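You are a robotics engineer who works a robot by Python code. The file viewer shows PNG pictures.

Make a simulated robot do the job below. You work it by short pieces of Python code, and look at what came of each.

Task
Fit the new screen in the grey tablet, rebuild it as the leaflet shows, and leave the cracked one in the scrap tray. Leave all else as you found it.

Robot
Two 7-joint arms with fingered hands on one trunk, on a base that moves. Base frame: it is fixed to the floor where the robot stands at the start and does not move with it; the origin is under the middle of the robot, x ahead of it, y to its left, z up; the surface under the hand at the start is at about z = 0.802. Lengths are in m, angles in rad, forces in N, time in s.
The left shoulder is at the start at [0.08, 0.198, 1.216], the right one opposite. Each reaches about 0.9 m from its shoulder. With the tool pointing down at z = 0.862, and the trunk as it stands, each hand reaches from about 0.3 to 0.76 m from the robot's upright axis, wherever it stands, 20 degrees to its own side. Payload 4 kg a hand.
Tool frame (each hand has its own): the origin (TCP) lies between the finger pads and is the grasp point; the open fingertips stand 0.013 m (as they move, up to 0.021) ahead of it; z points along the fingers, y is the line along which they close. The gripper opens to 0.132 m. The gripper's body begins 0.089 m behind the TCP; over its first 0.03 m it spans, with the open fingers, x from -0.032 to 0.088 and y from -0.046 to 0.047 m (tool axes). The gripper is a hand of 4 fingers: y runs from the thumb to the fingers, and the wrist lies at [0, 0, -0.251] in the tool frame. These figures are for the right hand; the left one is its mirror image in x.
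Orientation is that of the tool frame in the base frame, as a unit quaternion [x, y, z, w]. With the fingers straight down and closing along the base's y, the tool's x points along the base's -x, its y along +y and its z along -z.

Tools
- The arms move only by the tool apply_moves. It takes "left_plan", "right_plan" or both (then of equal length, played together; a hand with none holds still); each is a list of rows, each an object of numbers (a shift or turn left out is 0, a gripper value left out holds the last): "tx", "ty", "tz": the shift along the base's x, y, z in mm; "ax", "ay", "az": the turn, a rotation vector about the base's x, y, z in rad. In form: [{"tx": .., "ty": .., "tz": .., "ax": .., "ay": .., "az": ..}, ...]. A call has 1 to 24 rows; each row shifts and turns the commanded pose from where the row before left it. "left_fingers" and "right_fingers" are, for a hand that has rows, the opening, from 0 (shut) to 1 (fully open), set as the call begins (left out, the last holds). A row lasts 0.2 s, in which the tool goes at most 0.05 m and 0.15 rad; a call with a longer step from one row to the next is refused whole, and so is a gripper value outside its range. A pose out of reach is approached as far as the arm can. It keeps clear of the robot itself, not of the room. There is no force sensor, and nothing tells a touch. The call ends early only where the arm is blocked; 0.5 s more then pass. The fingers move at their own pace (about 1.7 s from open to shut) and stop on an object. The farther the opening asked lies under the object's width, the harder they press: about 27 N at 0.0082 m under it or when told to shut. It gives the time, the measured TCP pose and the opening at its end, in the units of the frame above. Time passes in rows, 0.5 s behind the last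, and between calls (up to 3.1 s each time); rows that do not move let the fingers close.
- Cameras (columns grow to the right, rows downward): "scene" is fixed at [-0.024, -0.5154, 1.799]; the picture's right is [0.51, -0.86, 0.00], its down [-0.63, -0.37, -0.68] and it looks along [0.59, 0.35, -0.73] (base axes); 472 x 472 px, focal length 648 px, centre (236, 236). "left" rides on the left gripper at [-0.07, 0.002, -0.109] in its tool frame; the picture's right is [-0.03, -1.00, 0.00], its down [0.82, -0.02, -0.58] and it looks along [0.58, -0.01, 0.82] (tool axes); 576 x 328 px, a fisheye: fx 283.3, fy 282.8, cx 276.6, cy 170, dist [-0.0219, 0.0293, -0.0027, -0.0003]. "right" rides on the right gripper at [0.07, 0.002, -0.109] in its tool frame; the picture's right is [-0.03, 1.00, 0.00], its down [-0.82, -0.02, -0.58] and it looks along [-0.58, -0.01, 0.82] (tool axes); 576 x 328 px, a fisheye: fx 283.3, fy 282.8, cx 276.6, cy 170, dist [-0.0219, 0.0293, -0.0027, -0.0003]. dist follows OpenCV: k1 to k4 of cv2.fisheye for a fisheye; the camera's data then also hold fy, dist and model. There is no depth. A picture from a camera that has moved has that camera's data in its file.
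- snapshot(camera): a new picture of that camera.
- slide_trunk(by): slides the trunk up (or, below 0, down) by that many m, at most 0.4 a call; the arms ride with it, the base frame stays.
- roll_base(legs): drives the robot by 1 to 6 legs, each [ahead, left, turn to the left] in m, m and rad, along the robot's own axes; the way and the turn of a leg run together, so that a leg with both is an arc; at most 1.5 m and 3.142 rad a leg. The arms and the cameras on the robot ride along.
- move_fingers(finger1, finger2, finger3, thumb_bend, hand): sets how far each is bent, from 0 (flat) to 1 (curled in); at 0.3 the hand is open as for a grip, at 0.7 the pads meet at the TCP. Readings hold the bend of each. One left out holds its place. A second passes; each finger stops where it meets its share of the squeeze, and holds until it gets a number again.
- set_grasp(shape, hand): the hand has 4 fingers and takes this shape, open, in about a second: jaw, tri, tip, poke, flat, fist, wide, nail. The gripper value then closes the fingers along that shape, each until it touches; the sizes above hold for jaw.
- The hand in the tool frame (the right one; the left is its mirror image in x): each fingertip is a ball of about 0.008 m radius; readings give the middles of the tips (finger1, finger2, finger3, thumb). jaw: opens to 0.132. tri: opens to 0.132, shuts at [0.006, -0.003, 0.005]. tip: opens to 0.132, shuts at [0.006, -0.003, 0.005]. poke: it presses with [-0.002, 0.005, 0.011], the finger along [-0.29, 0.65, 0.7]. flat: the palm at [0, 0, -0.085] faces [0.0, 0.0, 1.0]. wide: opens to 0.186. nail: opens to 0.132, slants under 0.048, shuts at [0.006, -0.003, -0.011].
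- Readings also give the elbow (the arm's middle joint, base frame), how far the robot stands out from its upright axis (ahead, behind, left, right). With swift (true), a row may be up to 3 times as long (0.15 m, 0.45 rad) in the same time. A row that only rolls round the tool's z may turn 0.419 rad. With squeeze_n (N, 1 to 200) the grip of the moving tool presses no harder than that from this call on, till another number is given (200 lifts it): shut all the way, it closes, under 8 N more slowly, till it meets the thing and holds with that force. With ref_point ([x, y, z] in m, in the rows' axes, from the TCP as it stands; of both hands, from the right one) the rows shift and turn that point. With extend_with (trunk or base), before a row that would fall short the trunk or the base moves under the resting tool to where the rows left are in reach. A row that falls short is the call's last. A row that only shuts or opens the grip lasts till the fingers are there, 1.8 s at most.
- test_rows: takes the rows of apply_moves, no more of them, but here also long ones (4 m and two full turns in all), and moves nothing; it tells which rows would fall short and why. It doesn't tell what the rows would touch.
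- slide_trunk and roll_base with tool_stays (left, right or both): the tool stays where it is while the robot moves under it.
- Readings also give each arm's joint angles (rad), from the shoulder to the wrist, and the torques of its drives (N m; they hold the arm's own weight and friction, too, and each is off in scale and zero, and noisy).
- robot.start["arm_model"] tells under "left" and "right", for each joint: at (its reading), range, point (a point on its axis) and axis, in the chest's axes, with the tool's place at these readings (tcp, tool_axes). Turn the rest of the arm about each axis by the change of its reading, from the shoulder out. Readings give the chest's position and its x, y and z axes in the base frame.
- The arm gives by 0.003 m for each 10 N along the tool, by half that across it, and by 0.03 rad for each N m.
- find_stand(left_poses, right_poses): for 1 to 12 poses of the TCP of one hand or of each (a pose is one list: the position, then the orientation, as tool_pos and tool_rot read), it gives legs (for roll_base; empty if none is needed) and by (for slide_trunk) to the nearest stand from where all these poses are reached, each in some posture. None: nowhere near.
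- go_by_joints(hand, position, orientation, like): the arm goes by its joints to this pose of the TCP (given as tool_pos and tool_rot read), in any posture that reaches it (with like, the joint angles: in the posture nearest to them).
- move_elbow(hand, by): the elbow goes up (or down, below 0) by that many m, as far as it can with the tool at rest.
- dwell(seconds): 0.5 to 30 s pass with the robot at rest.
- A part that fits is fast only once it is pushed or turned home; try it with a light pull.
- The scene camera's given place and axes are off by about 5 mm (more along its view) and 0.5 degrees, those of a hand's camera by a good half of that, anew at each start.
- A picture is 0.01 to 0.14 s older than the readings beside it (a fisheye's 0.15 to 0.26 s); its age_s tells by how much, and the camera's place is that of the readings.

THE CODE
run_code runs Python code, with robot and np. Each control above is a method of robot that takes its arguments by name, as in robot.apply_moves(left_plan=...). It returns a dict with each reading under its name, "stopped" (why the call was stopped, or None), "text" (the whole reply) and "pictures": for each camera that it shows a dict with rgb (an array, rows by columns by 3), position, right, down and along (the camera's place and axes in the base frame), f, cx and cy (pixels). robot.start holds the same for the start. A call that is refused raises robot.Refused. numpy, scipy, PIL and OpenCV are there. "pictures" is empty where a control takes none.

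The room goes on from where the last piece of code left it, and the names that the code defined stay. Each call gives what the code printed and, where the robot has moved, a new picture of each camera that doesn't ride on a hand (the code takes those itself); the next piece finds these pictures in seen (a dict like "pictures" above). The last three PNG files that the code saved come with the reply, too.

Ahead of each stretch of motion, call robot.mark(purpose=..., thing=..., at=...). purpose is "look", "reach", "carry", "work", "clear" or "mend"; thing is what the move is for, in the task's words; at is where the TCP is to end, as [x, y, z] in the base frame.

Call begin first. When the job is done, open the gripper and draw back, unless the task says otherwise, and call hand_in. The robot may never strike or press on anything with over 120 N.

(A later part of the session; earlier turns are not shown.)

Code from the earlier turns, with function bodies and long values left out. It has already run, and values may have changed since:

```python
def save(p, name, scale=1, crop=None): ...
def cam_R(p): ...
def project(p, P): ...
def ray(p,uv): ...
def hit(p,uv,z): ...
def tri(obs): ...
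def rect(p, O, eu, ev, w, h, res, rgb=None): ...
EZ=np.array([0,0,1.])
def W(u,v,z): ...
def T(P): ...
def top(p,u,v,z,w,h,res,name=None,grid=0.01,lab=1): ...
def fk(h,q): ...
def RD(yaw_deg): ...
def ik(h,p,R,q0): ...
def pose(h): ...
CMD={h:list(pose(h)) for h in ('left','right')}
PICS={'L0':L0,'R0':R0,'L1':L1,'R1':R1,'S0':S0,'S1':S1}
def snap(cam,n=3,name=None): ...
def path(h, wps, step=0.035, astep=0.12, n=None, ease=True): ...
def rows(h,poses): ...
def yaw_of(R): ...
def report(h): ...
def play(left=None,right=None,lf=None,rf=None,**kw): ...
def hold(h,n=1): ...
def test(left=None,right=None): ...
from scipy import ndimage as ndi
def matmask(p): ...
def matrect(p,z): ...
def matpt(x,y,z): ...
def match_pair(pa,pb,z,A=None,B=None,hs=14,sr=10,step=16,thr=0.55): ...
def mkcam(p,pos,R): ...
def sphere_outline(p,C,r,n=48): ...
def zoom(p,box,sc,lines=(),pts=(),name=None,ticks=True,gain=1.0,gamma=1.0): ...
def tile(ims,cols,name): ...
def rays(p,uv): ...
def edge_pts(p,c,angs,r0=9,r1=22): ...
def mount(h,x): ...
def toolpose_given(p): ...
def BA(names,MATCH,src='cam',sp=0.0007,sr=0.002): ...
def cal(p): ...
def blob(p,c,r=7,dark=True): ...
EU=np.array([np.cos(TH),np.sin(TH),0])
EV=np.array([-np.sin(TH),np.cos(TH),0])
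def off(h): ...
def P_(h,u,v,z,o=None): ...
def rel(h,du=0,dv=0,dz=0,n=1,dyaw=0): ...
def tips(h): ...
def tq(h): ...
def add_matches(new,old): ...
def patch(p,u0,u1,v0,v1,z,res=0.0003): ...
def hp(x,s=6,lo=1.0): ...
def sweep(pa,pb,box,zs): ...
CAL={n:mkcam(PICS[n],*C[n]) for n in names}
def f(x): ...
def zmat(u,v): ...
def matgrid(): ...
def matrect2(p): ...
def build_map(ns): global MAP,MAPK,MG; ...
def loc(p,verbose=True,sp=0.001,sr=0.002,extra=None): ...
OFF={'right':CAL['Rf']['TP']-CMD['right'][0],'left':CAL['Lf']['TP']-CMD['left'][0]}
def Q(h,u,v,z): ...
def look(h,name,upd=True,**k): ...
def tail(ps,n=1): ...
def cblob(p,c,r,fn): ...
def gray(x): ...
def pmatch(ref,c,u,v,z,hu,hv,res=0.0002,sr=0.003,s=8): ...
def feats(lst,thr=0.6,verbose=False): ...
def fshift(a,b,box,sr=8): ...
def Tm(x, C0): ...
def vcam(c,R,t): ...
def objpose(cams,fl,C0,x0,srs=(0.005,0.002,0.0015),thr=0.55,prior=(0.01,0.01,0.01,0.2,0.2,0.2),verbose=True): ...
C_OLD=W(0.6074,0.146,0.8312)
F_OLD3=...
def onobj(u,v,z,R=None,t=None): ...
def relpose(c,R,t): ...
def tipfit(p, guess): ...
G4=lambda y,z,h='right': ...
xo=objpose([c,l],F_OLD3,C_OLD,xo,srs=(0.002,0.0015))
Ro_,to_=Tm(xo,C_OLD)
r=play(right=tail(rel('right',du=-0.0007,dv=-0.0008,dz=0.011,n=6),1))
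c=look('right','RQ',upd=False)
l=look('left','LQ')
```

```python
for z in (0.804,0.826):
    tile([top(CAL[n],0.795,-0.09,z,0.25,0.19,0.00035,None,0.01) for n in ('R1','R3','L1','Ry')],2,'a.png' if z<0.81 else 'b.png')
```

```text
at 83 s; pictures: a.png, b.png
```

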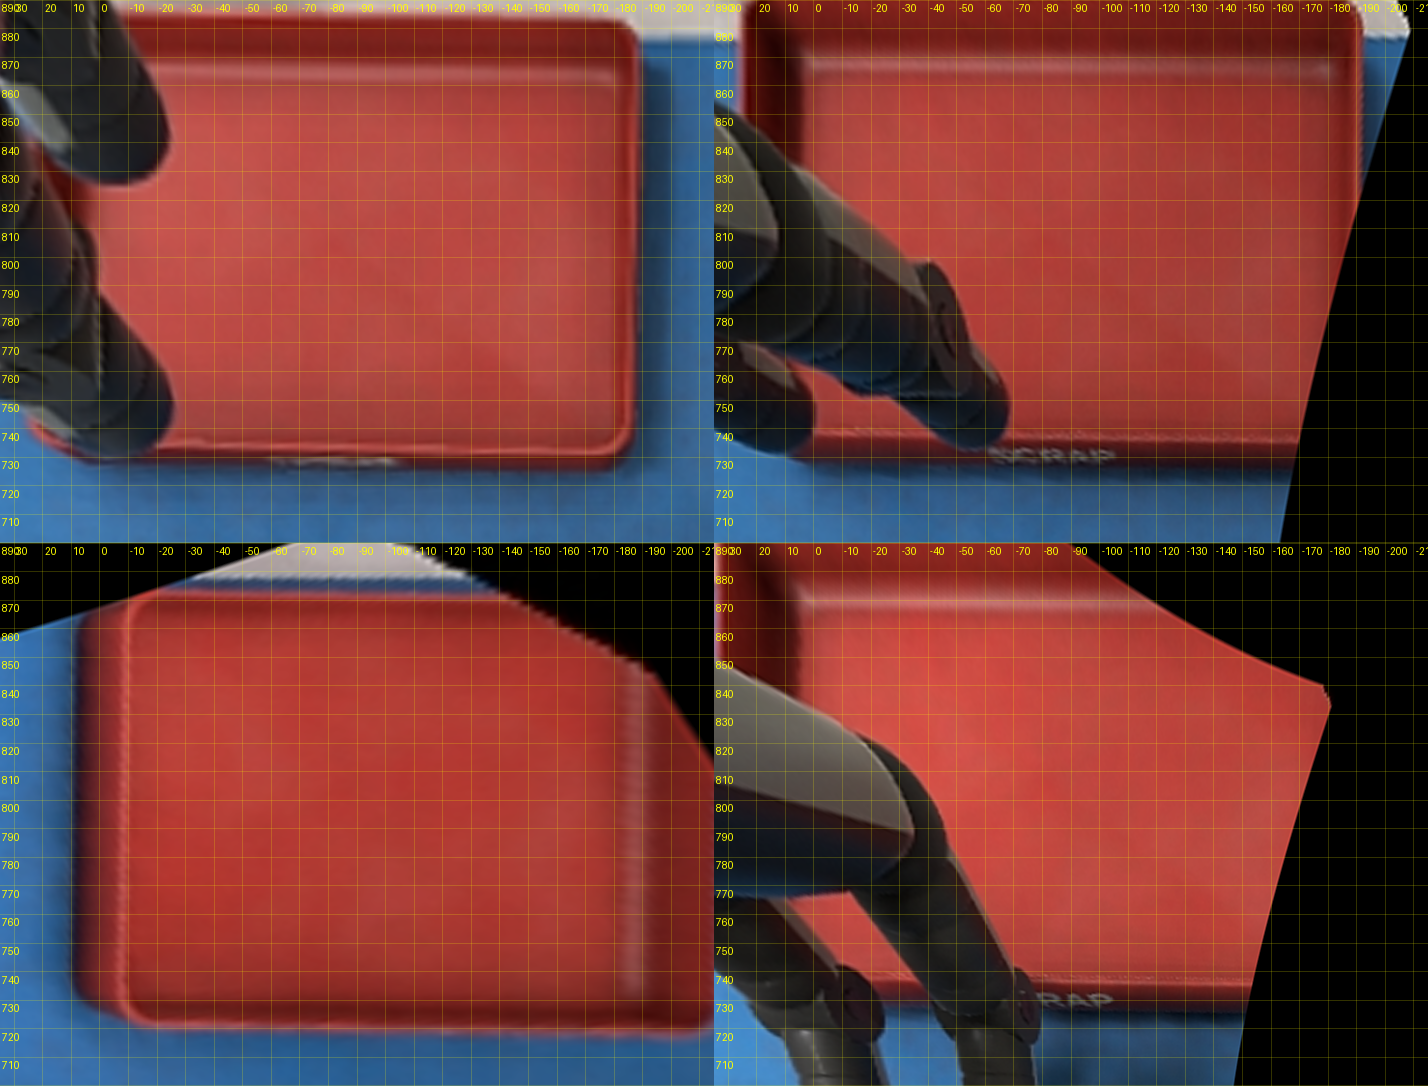

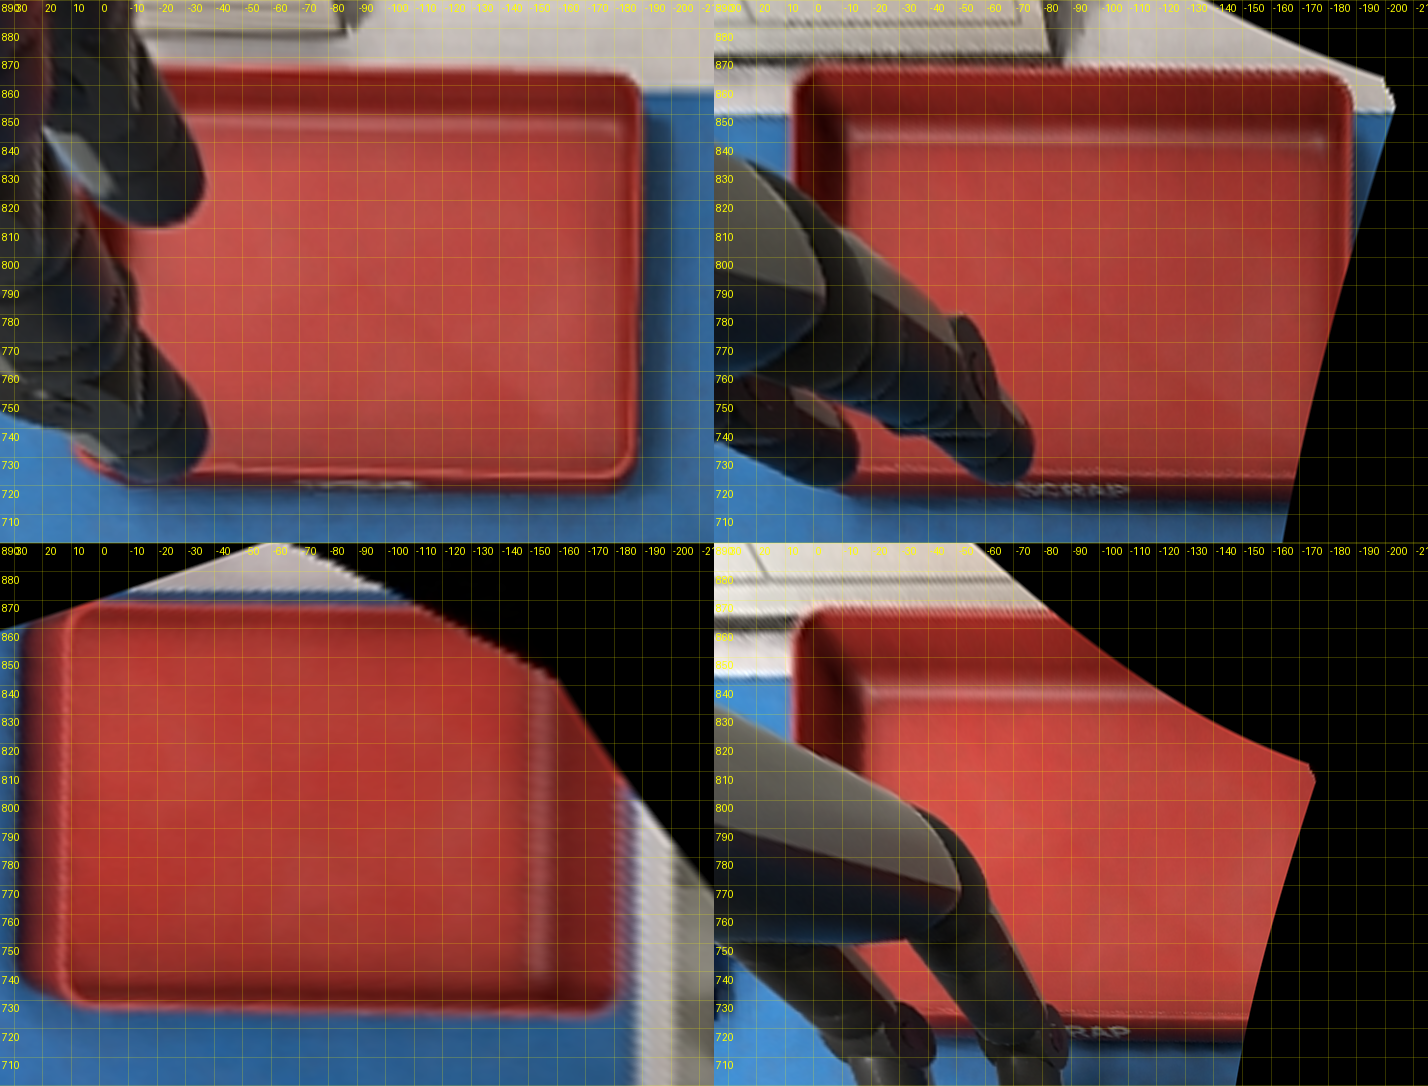

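```python
def sweep2(pa,pb,box,zs,res=0.001):
    sc=[]
    for z in zs:
        a=hp(gray(patch(pa,*box,z,res)),5,1.0); b=hp(gray(patch(pb,*box,z,res)),5,1.0); a=a[8:-8,8:-8]; b=b[8:-8,8:-8]; sc.append((a*b).sum()/np.sqrt((a*a).sum()*(b*b).sum()))
    i=int(np.argmax(sc)); return round(float(zs[i]*1000),2),round(float(sc[i]),2)
zs=np.arange(0.798,0.815,0.00025)
for a,b in (('R1','Ry'),('R1','R3'),('L1','Ry'),('L1','R1'),('R1','Rx')): print(a,b,sweep2(CAL[a],CAL[b],(0.775,0.84,-0.135,-0.04),zs))
OFF['right']=W(-0.0008,-0.001,0.0008)
robot.mark(purpose='carry',thing='cracked screen',at=list(W(0.7985,-0.0885,0.8205)))
Rl_=RD(89.1)
pr=tail(path('right',[(Q('right',0.603,0.141,0.868),None),(Q('right',0.785,-0.073,0.868),Rl_),(Q('right',0.7985,-0.0885,0.858),None),(Q('right',0.7985,-0.0885,0.829),None)],step=0.022),1)
r=play(right=pr); tq('right'); tips('right')
c=look('right','RR',upd=False); l=look('left','LR')
print(fshift(PICS['RP'],PICS['RR'],(230,190,340,235)),fshift(PICS['RP'],PICS['RR'],(240,10,360,90)))
save(c,'a.png',2); top(l,0.607,0.135,0.831,0.22,0.13,0.00016,'b.png',0.01)
```

```text
R1 Ry (811.5, 0.16)
R1 R3 (812.5, 0.17)
L1 Ry (806.0, 0.09)
L1 R1 (805.75, 0.74)
R1 Rx (806.25, 0.12)
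right t 87.3 uvz [797.8 -88.1 828.6] cmd [799.3 -87.5 828.2] yaw 89.1 rot err [ 0.002  0.003 -0.   ] w 0.0779 q [ 0.04  0.36  0.65  0.7   2.42  2.11 -0.73] stop None
torques [0.36, 15.22, 13.64, 7.26, -0.14, -0.1, 0.07]
tips tool [[18.5, 47.4, 5.6], [-18.6, 48.0, 5.0], [-18.1, -48.8, 5.2], [18.6, -45.8, 4.8]]
tips uvz [[750.1, -105.8, 823.1], [750.1, -68.7, 823.8], [846.9, -70.8, 823.3], [843.3, -107.5, 823.6]]
loc right n 85 rms px 0.40 TCP [798.27 -88.06 828.74] yaw 89.28 tool z [-0.0034  0.0044] corr [0.4 0.1 0.1] sd [0.18 0.11 0.21]
loc left n 146 rms px 0.27 TCP [600.45 301.1  901.36] yaw 89.99 tool z [0.     0.0032] corr [-0.2  0.2  0.2] sd [0.15 0.13 0.24]
(-0.1, -0.21, 0.85) (-0.05, -42.18, 0.23)
at 87 s; pictures: scene, a.png, b.png
```

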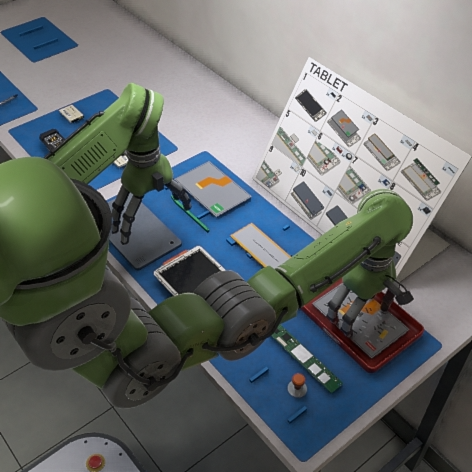

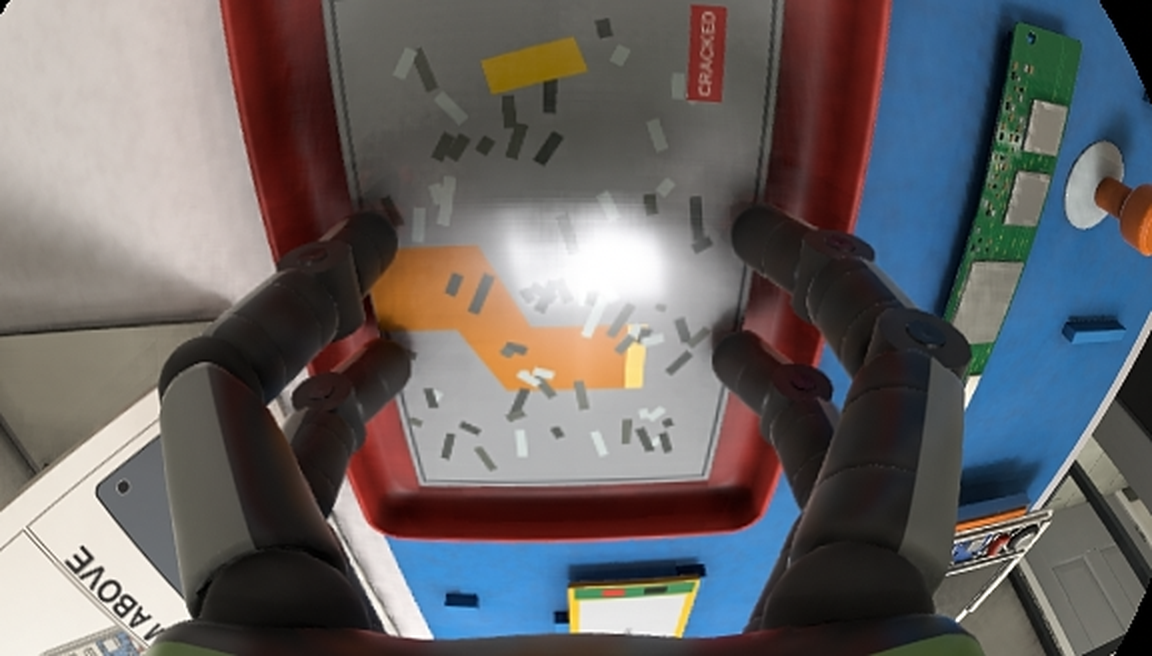

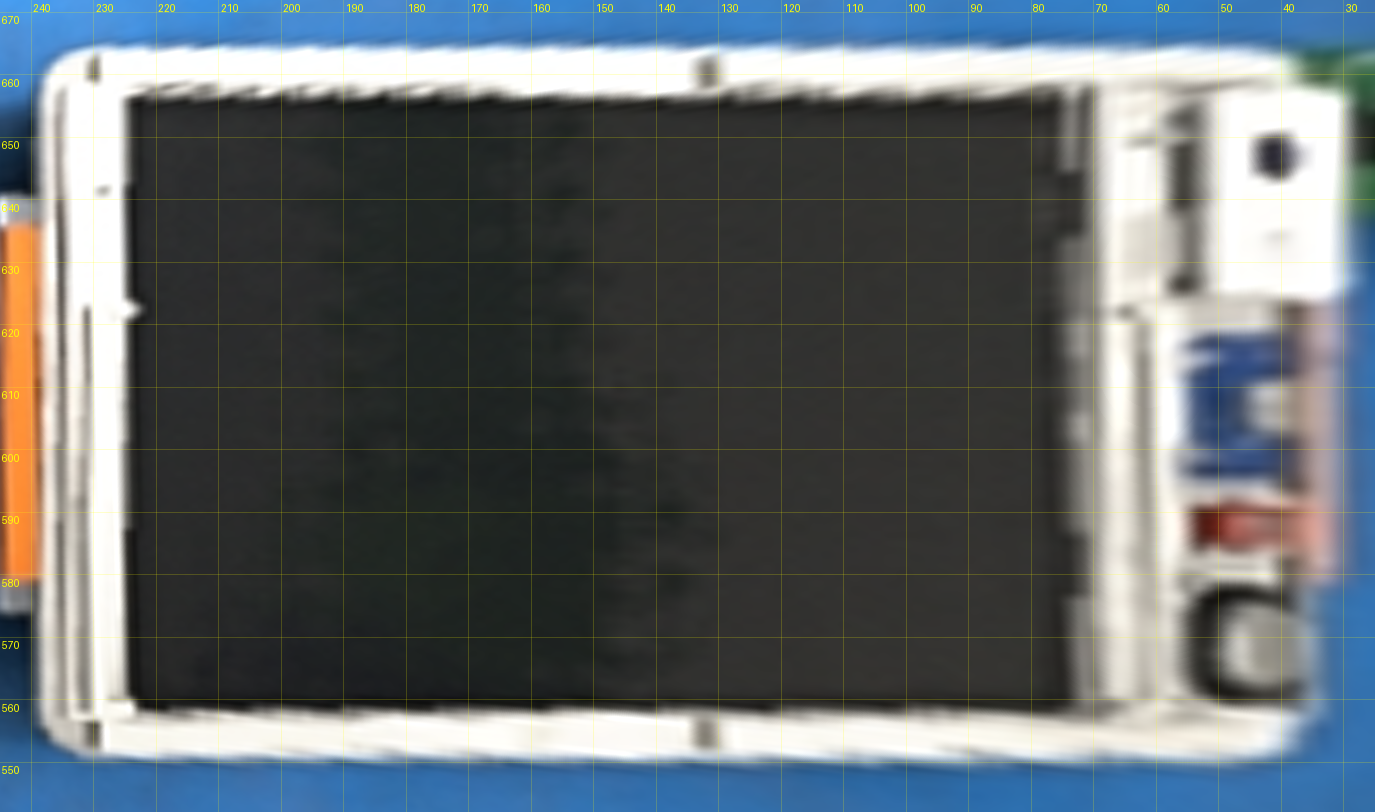

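```python
OFF['right']=c['TP']-CMD['right'][0]
r=play(right=tail(path('right',[(Q('right',0.7985,-0.0885,0.8203),None)],n=3),1)); tq('right')
c=look('right','RS',upd=False)
zs=np.arange(0.808,0.820,0.0001)
for k,b in {'flex':(0.775,0.808,0.375,0.412),'label':(0.754,0.785,0.292,0.325)}.items(): print(k,sweep(CAL['L1'],CAL['LR'],b,zs),sweep(CAL['Lb'],CAL['LR'],b,zs),sweep(CAL['Lb'],CAL['L1'],b,zs),sweep(CAL['Rn'],CAL['LR'],b,zs))
tile([top(CAL[n],0.80,0.37,0.8126,0.19,0.14,0.00027,None,0.01) for n in ('L1','LR','Lb','R1')],2,'a.png')
```

```text
right t 88.2 uvz [797.8 -89.  822. ] cmd [799.5 -87.9 819.8] yaw 89.1 rot err [ 0.002  0.003 -0.   ] w 0.0779 q [ 0.04  0.37  0.62  0.7   2.44  2.08 -0.71] stop None
torques [0.86, 14.95, 12.4, 6.07, -0.11, -0.28, 0.06]
loc right n 66 rms px 0.40 TCP [798.23 -88.91 822.42] yaw 89.29 tool z [-0.0041  0.005 ] corr [0.4 0.1 0.4] sd [0.2  0.13 0.22]
flex (np.float64(812.8), 0.29) (np.float64(811.8), 0.3) (np.float64(812.3), 0.74) (np.float64(808.0), 0.13)
label (np.float64(812.6), 0.78) (np.float64(812.3), 0.94) (np.float64(812.4), 0.72) (np.float64(812.8), 0.83)
at 88 s; pictures: scene, a.png
```

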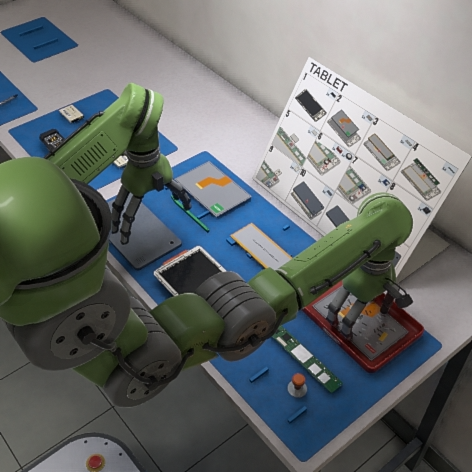

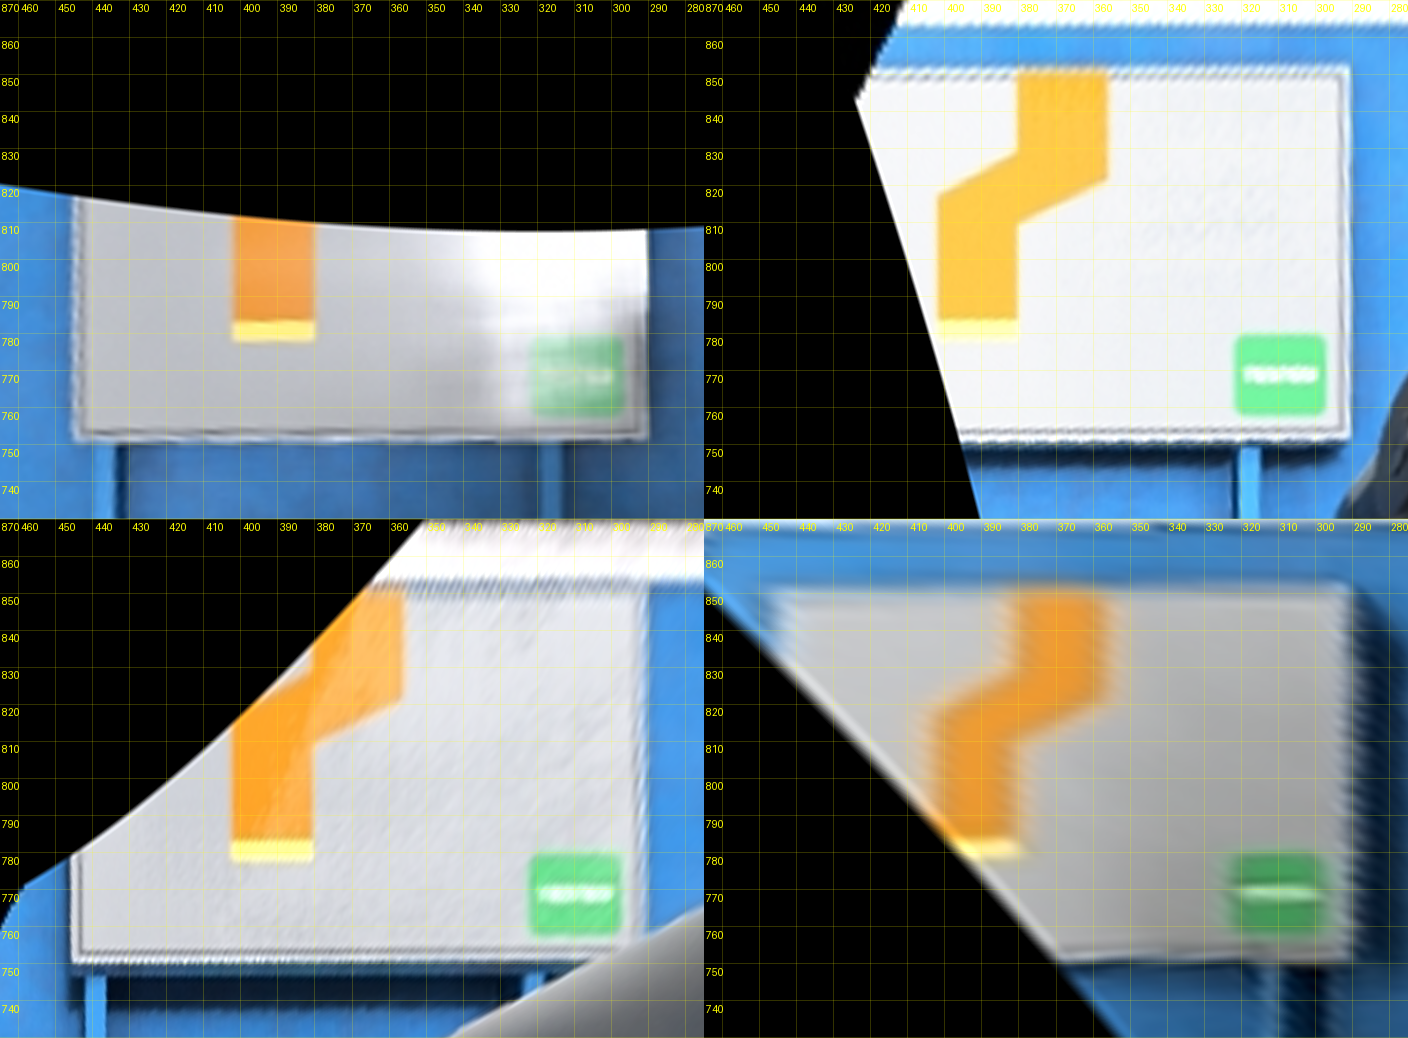

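```python
robot.mark(purpose='clear',thing='cracked screen',at=list(W(0.7985,-0.0885,0.86)))
p0,q0=CMD['right']
r=play(right=[(p0+EZ*d,q0) for d in (0,0.001,0.002)],rf=0.675); tips('right')
OFF['left']=CAL['LR']['TP']-CMD['left'][0]; print(T(OFF['left'])*1000)
robot.mark(purpose='reach',thing='new screen',at=list(W(0.8012,0.3676,0.826)))
pr=tail(path('right',[(Q('right',0.7985,-0.0885,0.862),None),(Q('right',0.68,-0.03,0.885),RD(90))],n=10),2)
pl=tail(path('left',[(Q('left',0.79,0.364,0.875),None),(Q('left',0.8012,0.3676,0.845),RD(90))],n=10),2)
r=play(left=pl,right=pr,lf=0.65); tips('left')
l=look('left','LS'); c=look('right','RT')
save(l,'a.png',2); save(c,'b.png',2)
```

```text
right t 89.9 uvz [799.  -88.9 823.5] cmd [799.5 -87.9 821.8] yaw 89.1 rot err [ 0.001  0.002 -0.   ] w 0.0838 q [ 0.04  0.37  0.63  0.7   2.44  2.08 -0.71] stop None
tips tool [[18.4, 47.5, 5.0], [-18.3, 46.3, 5.7], [-17.5, -49.1, 5.6], [18.8, -45.7, 5.0]]
tips uvz [[751.2, -106.5, 818.6], [753.0, -69.8, 817.9], [848.3, -72.2, 817.8], [844.3, -108.4, 818.4]]
[0.06926431 2.49695348 2.8584533 ]
left t 93.1 uvz [801.5 366.6 841.4] cmd [801.1 365.1 842.1] yaw 90.0 rot err [ 0.004 -0.001 -0.   ] w 0.0864 q [ 0.07  0.41  0.65  0.64  2.42  2.1  -0.81] stop None
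right t 93.1 uvz [680.7 -29.4 884.5] cmd [681.  -29.4 884.5] yaw 90.1 rot err [0.003 0.001 0.001] w 0.0878 q [-0.1  -0.26  1.2   1.    2.16  2.5  -0.87] stop None
tips tool [[-17.9, 50.9, 5.1], [18.2, 50.8, 5.0], [19.3, -51.0, 5.4], [-18.2, -51.1, 6.1]]
tips uvz [[750.6, 384.5, 836.3], [750.7, 348.4, 836.3], [852.5, 347.3, 835.9], [852.6, 384.8, 835.4]]
loc left n 91 rms px 0.34 TCP [800.02 367.29 842.26] yaw 90.01 tool z [-0.0016  0.0047] corr [-1.5  0.7  0.9] sd [0.14 0.16 0.17]
loc right n 119 rms px 0.42 TCP [679.56 -29.63 885.7 ] yaw 90.09 tool z [-0.0001  0.0043] corr [-1.2 -0.2  1.2] sd [0.17 0.12 0.17]
at 93 s; pictures: scene, a.png, b.png
```

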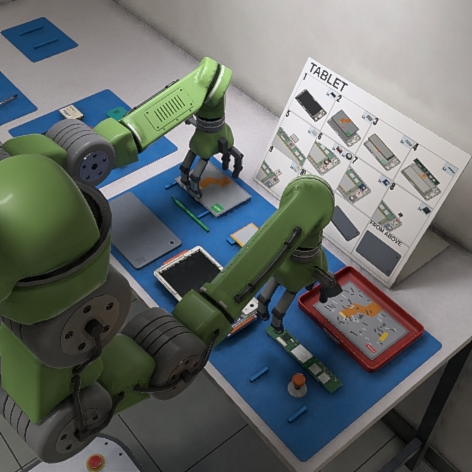

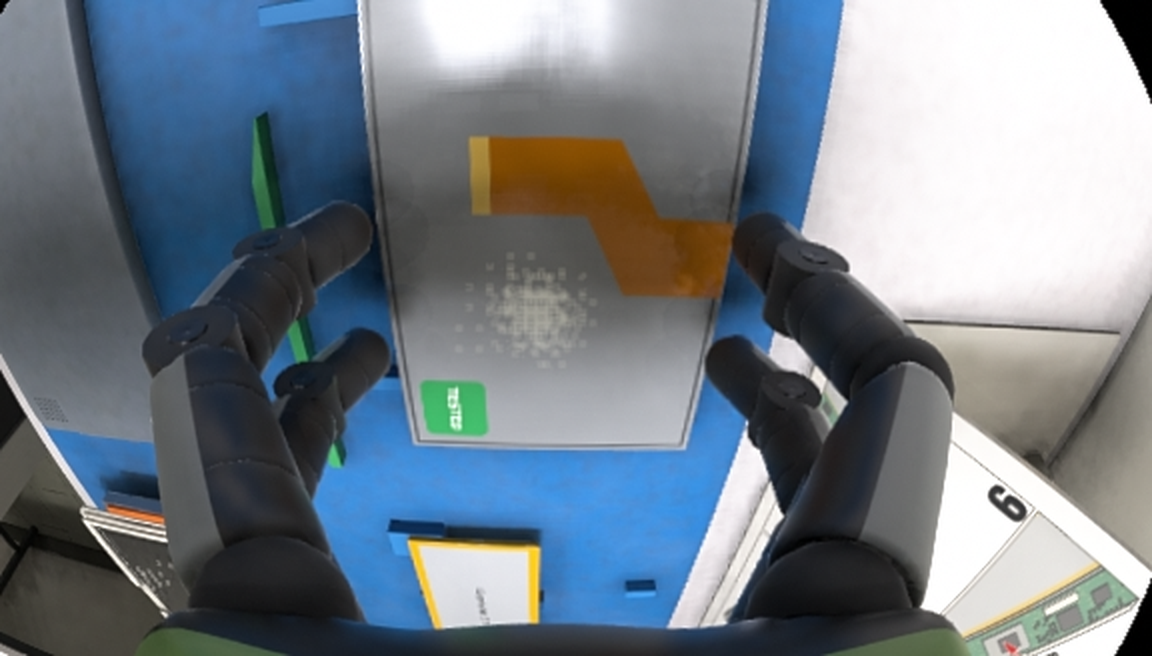

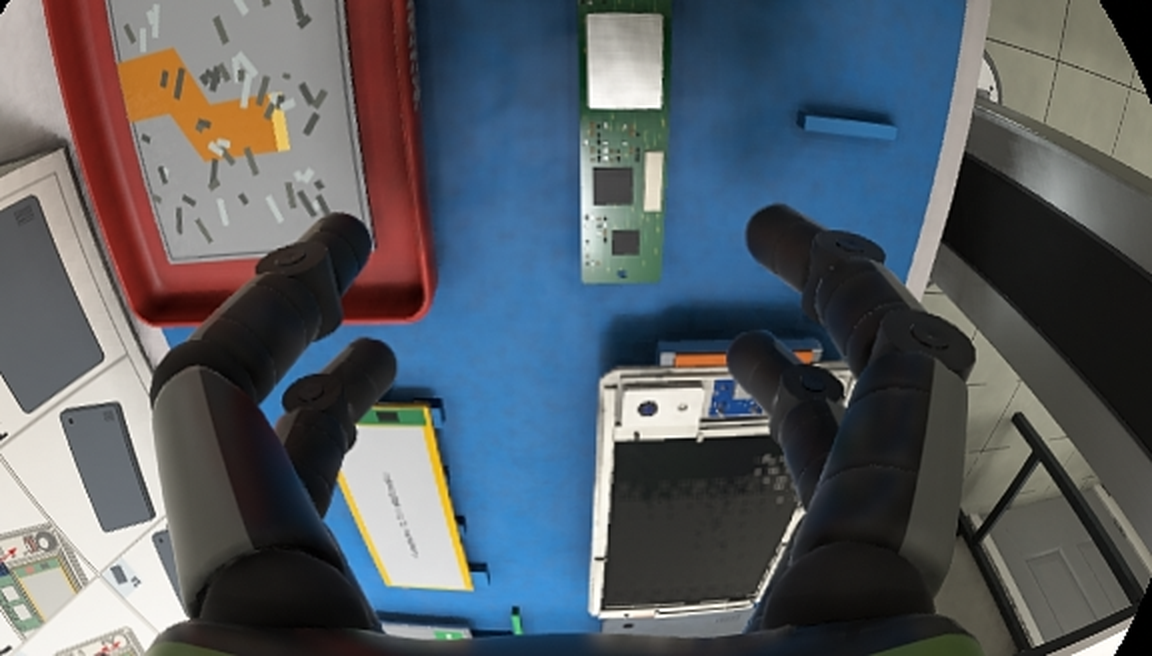

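```python
def profile(p,u0,u1,v0,v1,z,axis,res=0.00005):
    # mean brightness along the other axis; returns coordinate array, profile
    if axis=='u':
        s=np.arange(u0,u1,res); t=np.linspace(v0,v1,60); P=s[:,None,None]*EU+t[None,:,None]*EV+z*EZ
    else:
        s=np.arange(v0,v1,res); t=np.linspace(u0,u1,60); P=s[:,None,None]*EV+t[None,:,None]*EU+z*EZ
    m=project(p,P); x=np.asarray(p['rgb']).astype(np.float32)
    v=np.stack([ndi.map_coordinates(x[...,k],[m[...,1],m[...,0]],order=3,mode='nearest') for k in range(3)],-1).mean(1)
    return s,v
def darkline(p,u0,u1,v0,v1,z,axis):
    s,v=profile(p,u0,u1,v0,v1,z,axis); g=ndi.gaussian_filter1d(v.mean(1),6,order=2,mode='nearest'); g[:8]=0; g[-8:]=0; return round(float(s[g.argmax()]*1000),2)
def edge(p,u0,u1,v0,v1,z,axis,w=(1,1,1),sign=0):
    s,v=profile(p,u0,u1,v0,v1,z,axis); g=ndi.gaussian_filter1d(v@np.array(w,float),5,order=1,mode='nearest'); g=np.abs(g) if sign==0 else g*sign; return round(float(s[g.argmax()]*1000),2)
def screen_marks(p,uc,vc,z):
    o={}
    o['near']=[darkline(p,uc-0.0492,uc-0.0455,vc+a,vc+a+0.012,z,'u') for a in (-0.05,-0.03,0.035,0.055)]
    o['far']=[darkline(p,uc+0.0455,uc+0.0492,vc+a,vc+a+0.012,z,'u') for a in (-0.05,-0.03,0.035,0.055)]
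    o['right']=[darkline(p,uc+a,uc+a+0.02,vc-0.0765,vc-0.072,z,'v') for a in (-0.04,0.02)]
    o['left']=[darkline(p,uc+a,uc+a+0.02,vc+0.072,vc+0.0765,z,'v') for a in (-0.04,0.02)]
    o['flexL']=edge(p,uc-0.012,uc+0.01,vc+0.031,vc+0.039,z,'v',(1,0,-1)); o['flexM1']=edge(p,uc+0.032,uc+0.045,vc+0.009,vc+0.017,z,'v',(1,0,-1)); o['flexR']=edge(p,uc+0.025,uc+0.045,vc-0.016,vc-0.008,z,'v',(1,0,-1)); o['flexEnd']=edge(p,uc-0.026,uc-0.0205,vc+0.024,vc+0.033,z,'u',(1,0,-1))
    return o
for n in ('Rz','Lz','Lw'): print(n,screen_marks(CAL[n],0.6074,0.146,0.8312))
for n in ('LS','LR'): print(n,screen_marks(CAL[n],0.8012,0.3676,0.8124))
print(sweep(CAL['LS'],CAL['LR'],(0.775,0.83,0.375,0.398),zs),sweep(CAL['LS'],CAL['L1'],(0.775,0.80,0.375,0.408),zs),sweep(CAL['LS'],CAL['LR'],(0.756,0.783,0.293,0.325),zs))
top(CAL['LS'],0.8012,0.3676,0.8124,0.18,0.13,0.00014,'a.png',0.005,2)
```

```text
Rz {'near': [559.55, 559.55, 559.55, 559.55], 'far': [655.1, 655.1, 655.15, 655.1], 'right': [69.5, 69.5], 'left': [220.5, 221.3], 'flexL': 180.05, 'flexM1': 158.45, 'flexR': 133.55, 'flexEnd': 584.3}
Lz {'near': [559.55, 559.35, 559.3, 559.5], 'far': [654.35, 655.1, 654.95, 654.95], 'right': [70.5, 70.65], 'left': [221.25, 221.3], 'flexL': 180.85, 'flexM1': 158.7, 'flexR': 134.0, 'flexEnd': 584.15}
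Lw {'near': [559.7, 559.4, 559.4, 559.45], 'far': [654.55, 654.75, 655.0, 654.95], 'right': [70.85, 70.55], 'left': [221.75, 221.8], 'flexL': 180.5, 'flexM1': 158.8, 'flexR': 134.05, 'flexEnd': 583.95}
LS {'near': [753.8, 753.75, 753.7, 753.7], 'far': [849.7, 849.65, 849.55, 849.5], 'right': [293.05, 293.4], 'left': [439.6, 439.6], 'flexL': 402.45, 'flexM1': 380.85, 'flexR': 356.0, 'flexEnd': 778.6}
LR {'near': [754.05, 753.95, 752.4, 752.0], 'far': [849.65, 849.6, 849.4, 847.55], 'right': [292.8, 293.05], 'left': [439.6, 439.6], 'flexL': 402.3, 'flexM1': 380.75, 'flexR': 355.95, 'flexEnd': 778.6}
(np.float64(812.4), 0.69) (np.float64(812.0), 0.82) (np.float64(812.7), 0.9)
at 93 s; pictures: a.png
```

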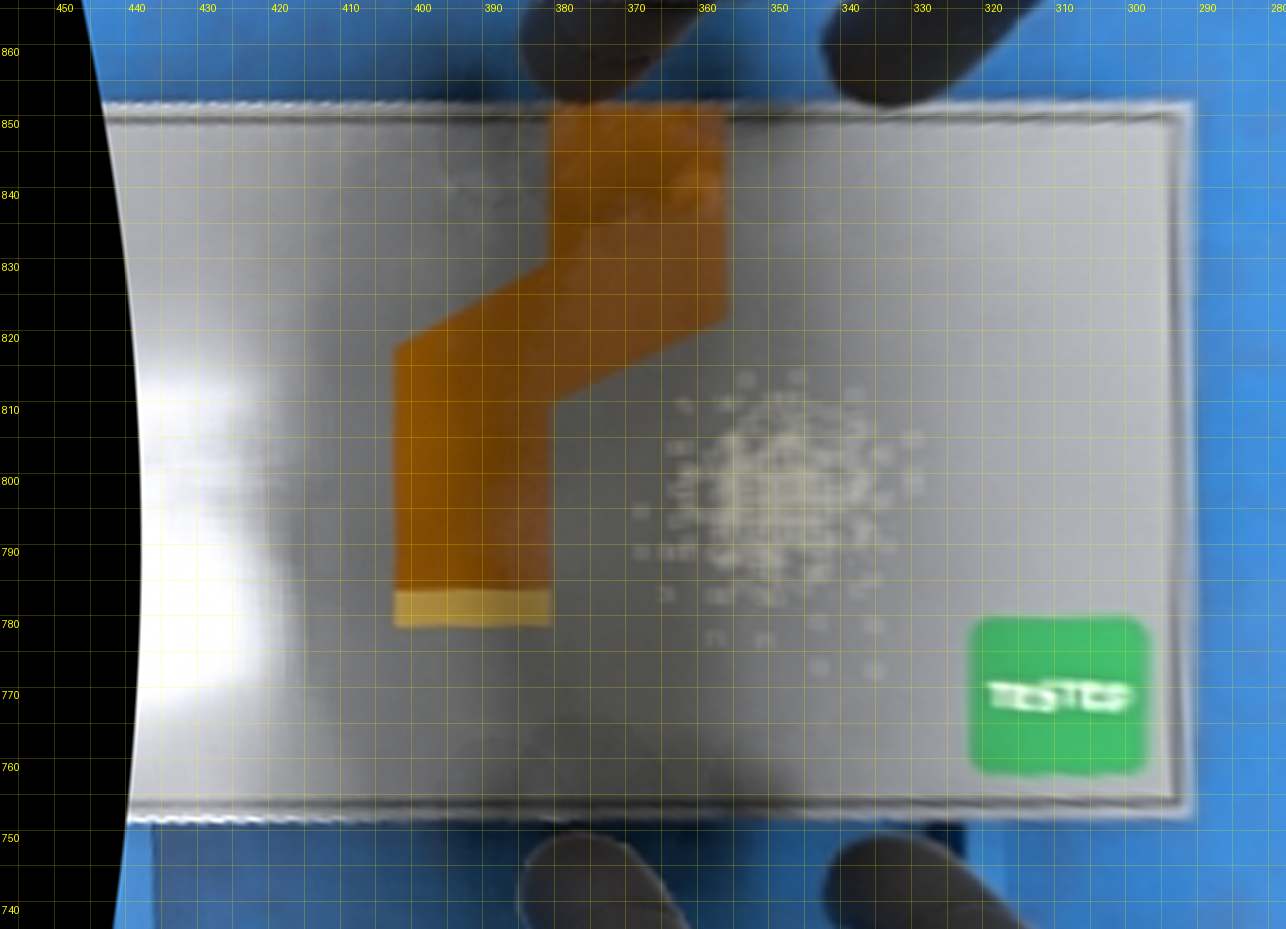

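```python
F_NEW=[('LS',u,v,0.8124,hu,hv) for u,v,hu,hv in((0.781,0.4015,0.006,0.005),(0.781,0.382,0.006,0.005),(0.818,0.401,0.006,0.006),(0.829,0.380,0.006,0.006),(0.81,0.380,0.006,0.006),(0.822,0.357,0.006,0.006),(0.769,0.31,0.014,0.015),(0.845,0.2975,0.006,0.006))]
C_NEW=W(0.80167,0.3682,0.8124)
tq('left')
pl=tail(path('left',[(Q('left',0.80167,0.3682,0.832),None),(Q('left',0.80167,0.3682,0.8245),None)],n=4),1)
r=play(left=pl); tq('left'); tips('left')
l=look('left','LT',upd=False)
xn=objpose([l],F_NEW,C_NEW,np.zeros(6),srs=(0.003,0.0015),prior=(0.003,0.003,0.001,0.01,0.01,0.02)); Rn_,tn_=Tm(xn,C_NEW); relpose(l,Rn_,tn_); tipfit(l,G4(0.050,0.0055,'left'))
zoom(l,(130,60,440,260),4,gamma=0.6,name='a.png')
```

```text
torques [-0.05, 16.36, 13.46, 6.48, -0.13, -0.04, 0.0]
left t 94.3 uvz [800.9 368.4 827.2] cmd [802.8 366.  824.4] yaw 90.0 rot err [ 0.003 -0.002 -0.   ] w 0.0864 q [ 0.08  0.42  0.6   0.64  2.46  2.04 -0.78] stop None
torques [0.36, 15.99, 12.2, 5.38, 0.01, -0.09, -0.04]
tips tool [[-17.9, 50.9, 5.1], [18.2, 50.8, 5.0], [19.3, -51.0, 5.4], [-18.2, -51.1, 6.1]]
tips uvz [[750.0, 386.3, 822.0], [750.1, 350.2, 822.0], [851.9, 349.1, 821.9], [852.0, 386.6, 821.3]]
loc left n 68 rms px 0.43 TCP [800.15 366.34 826.32] yaw 90.06 tool z [-0.0006  0.0045] corr [-0.8 -2.  -0.9] sd [0.13 0.17 0.16]
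obj n [8] rms 0.12 shift mm [-0.18  0.05 -0.08] rot deg [-0.11 -0.19  0.06] sd [0.06 0.15 0.3 ] [0.21 0.25 0.09]
TCP in object frame [800.37 366.26 826.39] rot deg (u,v,z) [0.37 0.23 0.  ]
tipfit [[-18.0, 50.2, 4.9], [18.0, 50.2, 4.1], [18.0, -51.2, 4.5], [-18.0, -51.8, 5.7]]
at 94 s; pictures: scene, a.png
```

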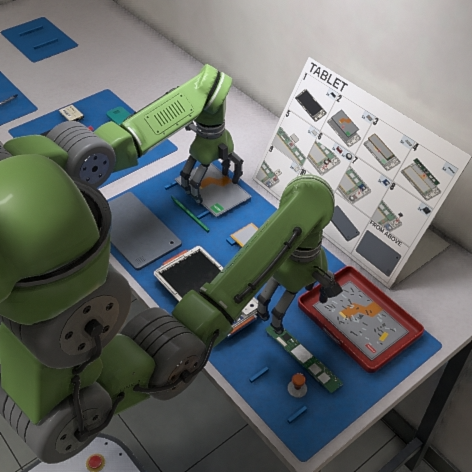

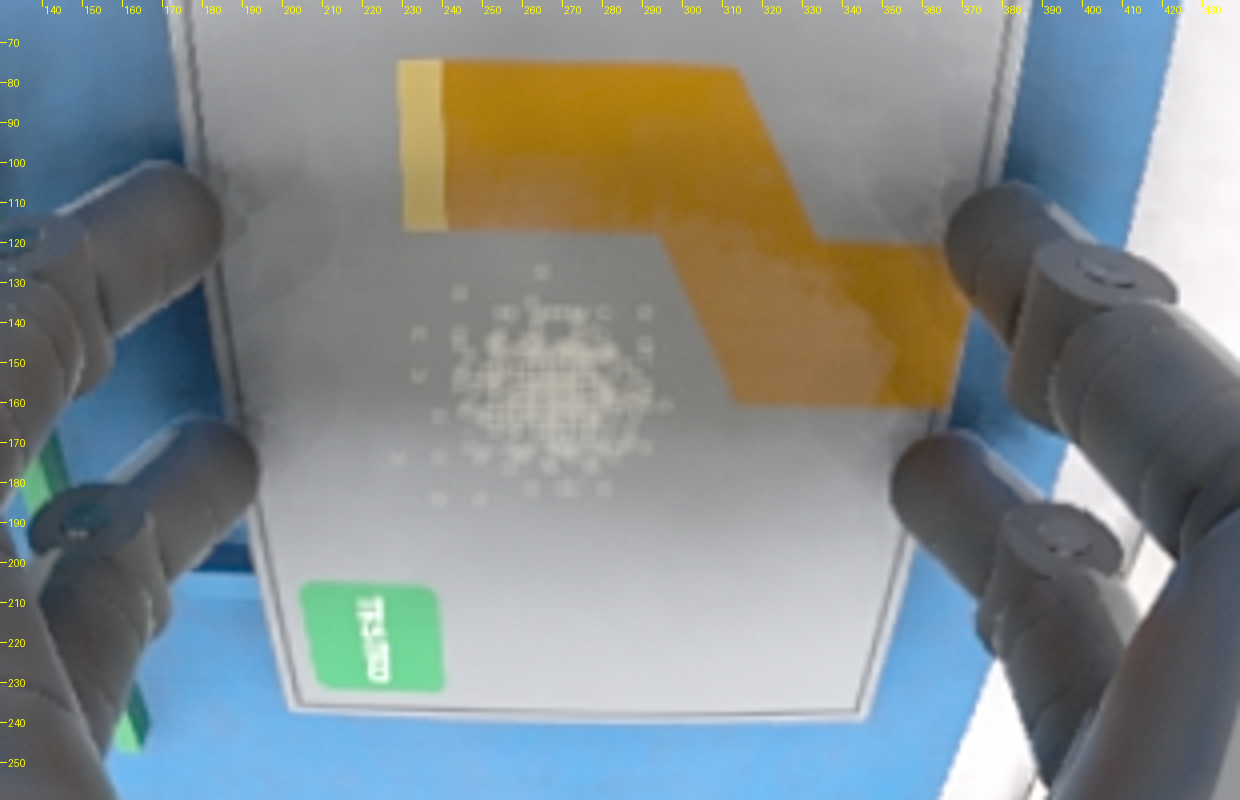

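```python
r=play(left=tail(rel('left',du=0.0011,dv=0.0008,dz=-0.0007,n=1),0)); tq('left')
r=play(left=hold('left',6),lf=0.0,squeeze_n=18); tq('left'); tips('left')
l=look('left','LU',upd=False)
xn=objpose([l],F_NEW,C_NEW,xn,srs=(0.003,0.0015),prior=(0.003,0.003,0.001,0.01,0.01,0.02)); Rn_,tn_=Tm(xn,C_NEW); relpose(l,Rn_,tn_); tipfit(l,G4(0.048,0.0055,'left'))
zoom(l,(130,60,440,260),4,gamma=0.6,name='a.png')
```

```text
left t 94.8 uvz [802.2 368.2 826.6] cmd [803.9 366.8 823.7] yaw 90.0 rot err [ 0.003  0.001 -0.   ] w 0.0858 q [ 0.08  0.43  0.6   0.63  2.46  2.04 -0.78] stop None
torques [0.88, 16.22, 12.29, 5.51, -0.29, -0.38, -0.03]
left t 96.4 uvz [800.8 369.4 825.4] cmd [803.9 366.8 823.7] yaw 90.1 rot err [0.003 0.005 0.001] w 0.0598 q [ 0.08  0.44  0.6   0.62  2.46  2.04 -0.78] stop None
torques [0.06, 17.36, 12.66, 5.58, -0.02, -0.48, -0.03]
tips tool [[-19.0, 41.4, 4.3], [18.2, 41.0, 4.4], [18.3, -56.3, 4.7], [-17.6, -26.2, 3.5]]
tips uvz [[759.4, 388.4, 821.4], [759.8, 351.2, 821.1], [857.1, 351.2, 820.4], [827.0, 387.1, 821.8]]
loc left n 65 rms px 0.52 TCP [800.26 367.89 825.89] yaw 90.07 tool z [-0.0058  0.0038] corr [-0.6 -1.5  0.5] sd [0.13 0.17 0.16]
Traceback (most recent call last):
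  File "code77", line 5, in <module>
    xn=objpose([l],F_NEW,C_NEW,xn,srs=(0.003,0.0015),prior=(0.003,0.003,0.001,0.01,0.01,0.02)); Rn_,tn_=Tm(xn,C_NEW); relpose(l,Rn_,tn_); tipfit(l,G4(0.048,0.0055,'left'))
  File "code63", line 20, in objpose
    s_=least_squares(f,x,x_scale=0.001); x=s_.x
  File "code63", line 18, in f
    R,t=Tm(x,C0); e=np.concatenate([project(c,R@X+t)-U for c,X,U in ob])/0.3
                    ~~~~~~~~~~~~~~^^^^^^^^^^^^^^^^^^^^^^^^^^^^^^^^^^^^^^
ValueError: need at least one array to concatenate
at 97 s; pictures: scene
```

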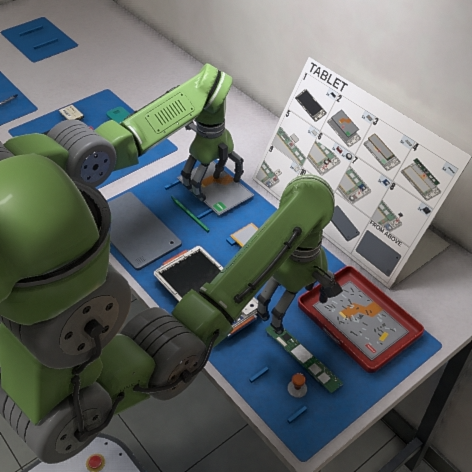

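```python
l=snap('left',1,name='LV'); save(l,'a.png',2); save(PICS['LU'],'b.png',2)
sc=snap('scene'); zoom(sc,(150,140,280,250),8,name='c.png')
```

```text
at 101 s; pictures: a.png, b.png, c.png
```

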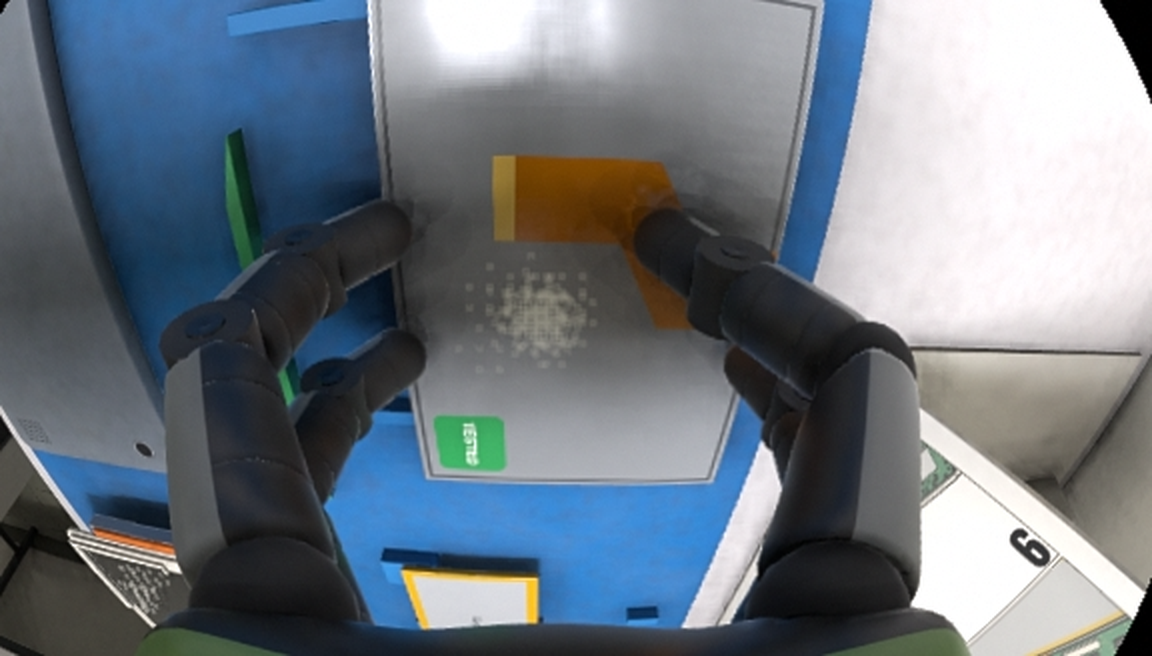

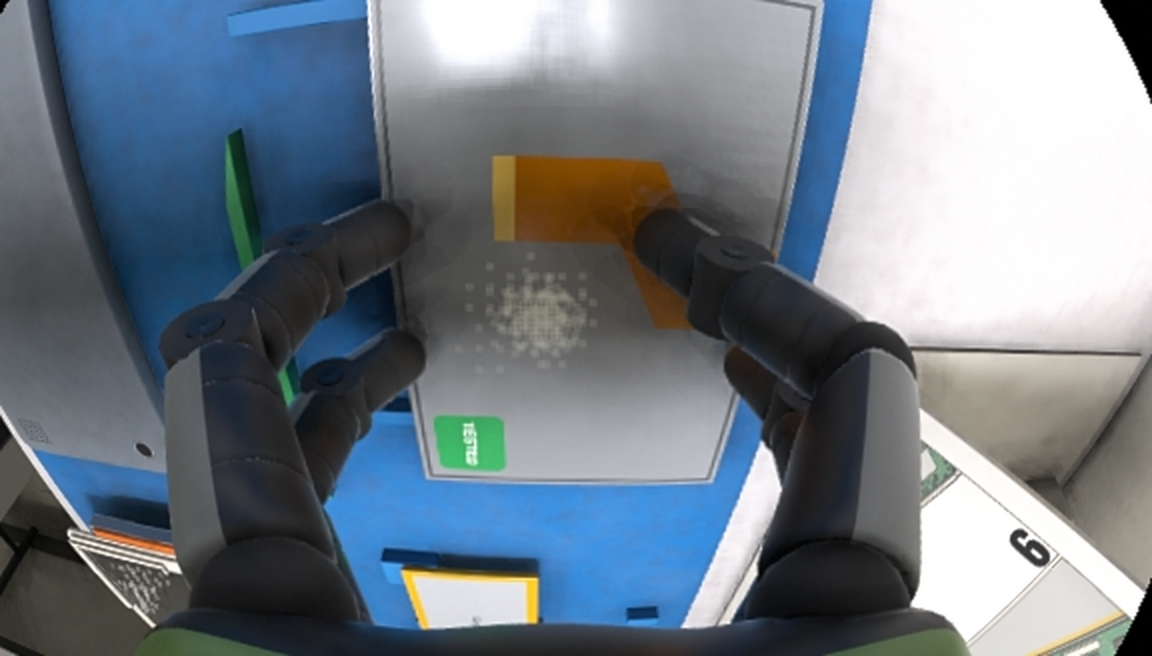

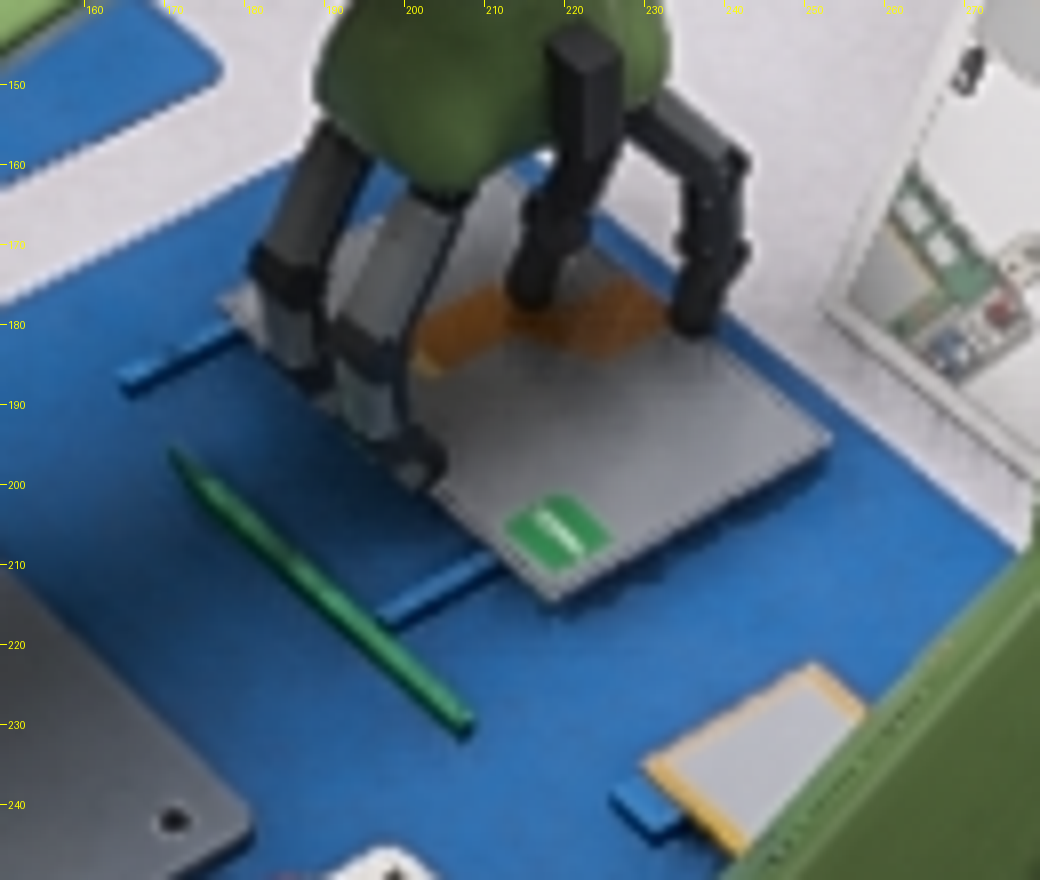

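```python
robot.mark(purpose='mend',thing='new screen',at=list(W(0.809,0.368,0.832)))
p0,q0=CMD['left']
r=play(left=[(p0+W(du,0,dz),q0) for du,dz in ((0,0.003),(0,0.006),(0,0.009),(0.003,0.009),(0.006,0.009),(0.006,0.009),(0.006,0.009))],lf=0.78); tq('left'); tips('left')
l=look('left','LW')
xn=objpose([l],F_NEW,C_NEW,[0.0075,0,0,0,0,0.0],srs=(0.006,0.003,0.0015),prior=(0.01,0.01,0.0005,0.003,0.003,0.05)); Rn_,tn_=Tm(xn,C_NEW); relpose(l,Rn_,tn_)
top(l,0.808,0.3676,0.8124,0.18,0.13,0.00014,'a.png',0.005,2)
```

```text
left t 103.1 uvz [808.7 368.  834.9] cmd [809.9 366.8 832.7] yaw 90.1 rot err [0.004 0.002 0.001] w 0.1021 q [ 0.07  0.46  0.59  0.61  2.45  2.05 -0.78] stop None
torques [0.02, 17.55, 13.35, 5.74, -0.07, -0.13, 0.01]
tips tool [[-18.0, 59.5, 4.8], [18.9, 58.7, 4.5], [18.1, -59.2, 5.8], [-18.5, -59.1, 5.2]]
tips uvz [[749.2, 386.0, 830.3], [750.1, 349.1, 830.5], [868.0, 350.0, 828.9], [867.8, 386.6, 829.6]]
loc left n 76 rms px 0.39 TCP [807.18 367.3  834.75] yaw 90.05 tool z [-0.0019  0.0042] corr [-1.6 -0.7 -0.2] sd [0.13 0.18 0.17]
obj n [8] rms 0.12 shift mm [ 7.58 -0.41  0.01] rot deg [-0.04 -0.02 -0.39] sd [0.06 0.13 0.25] [0.14 0.15 0.09]
TCP in object frame [799.61 367.68 834.74] rot deg (u,v,z) [0.28 0.13 0.45]
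at 103 s; pictures: scene, a.png
```

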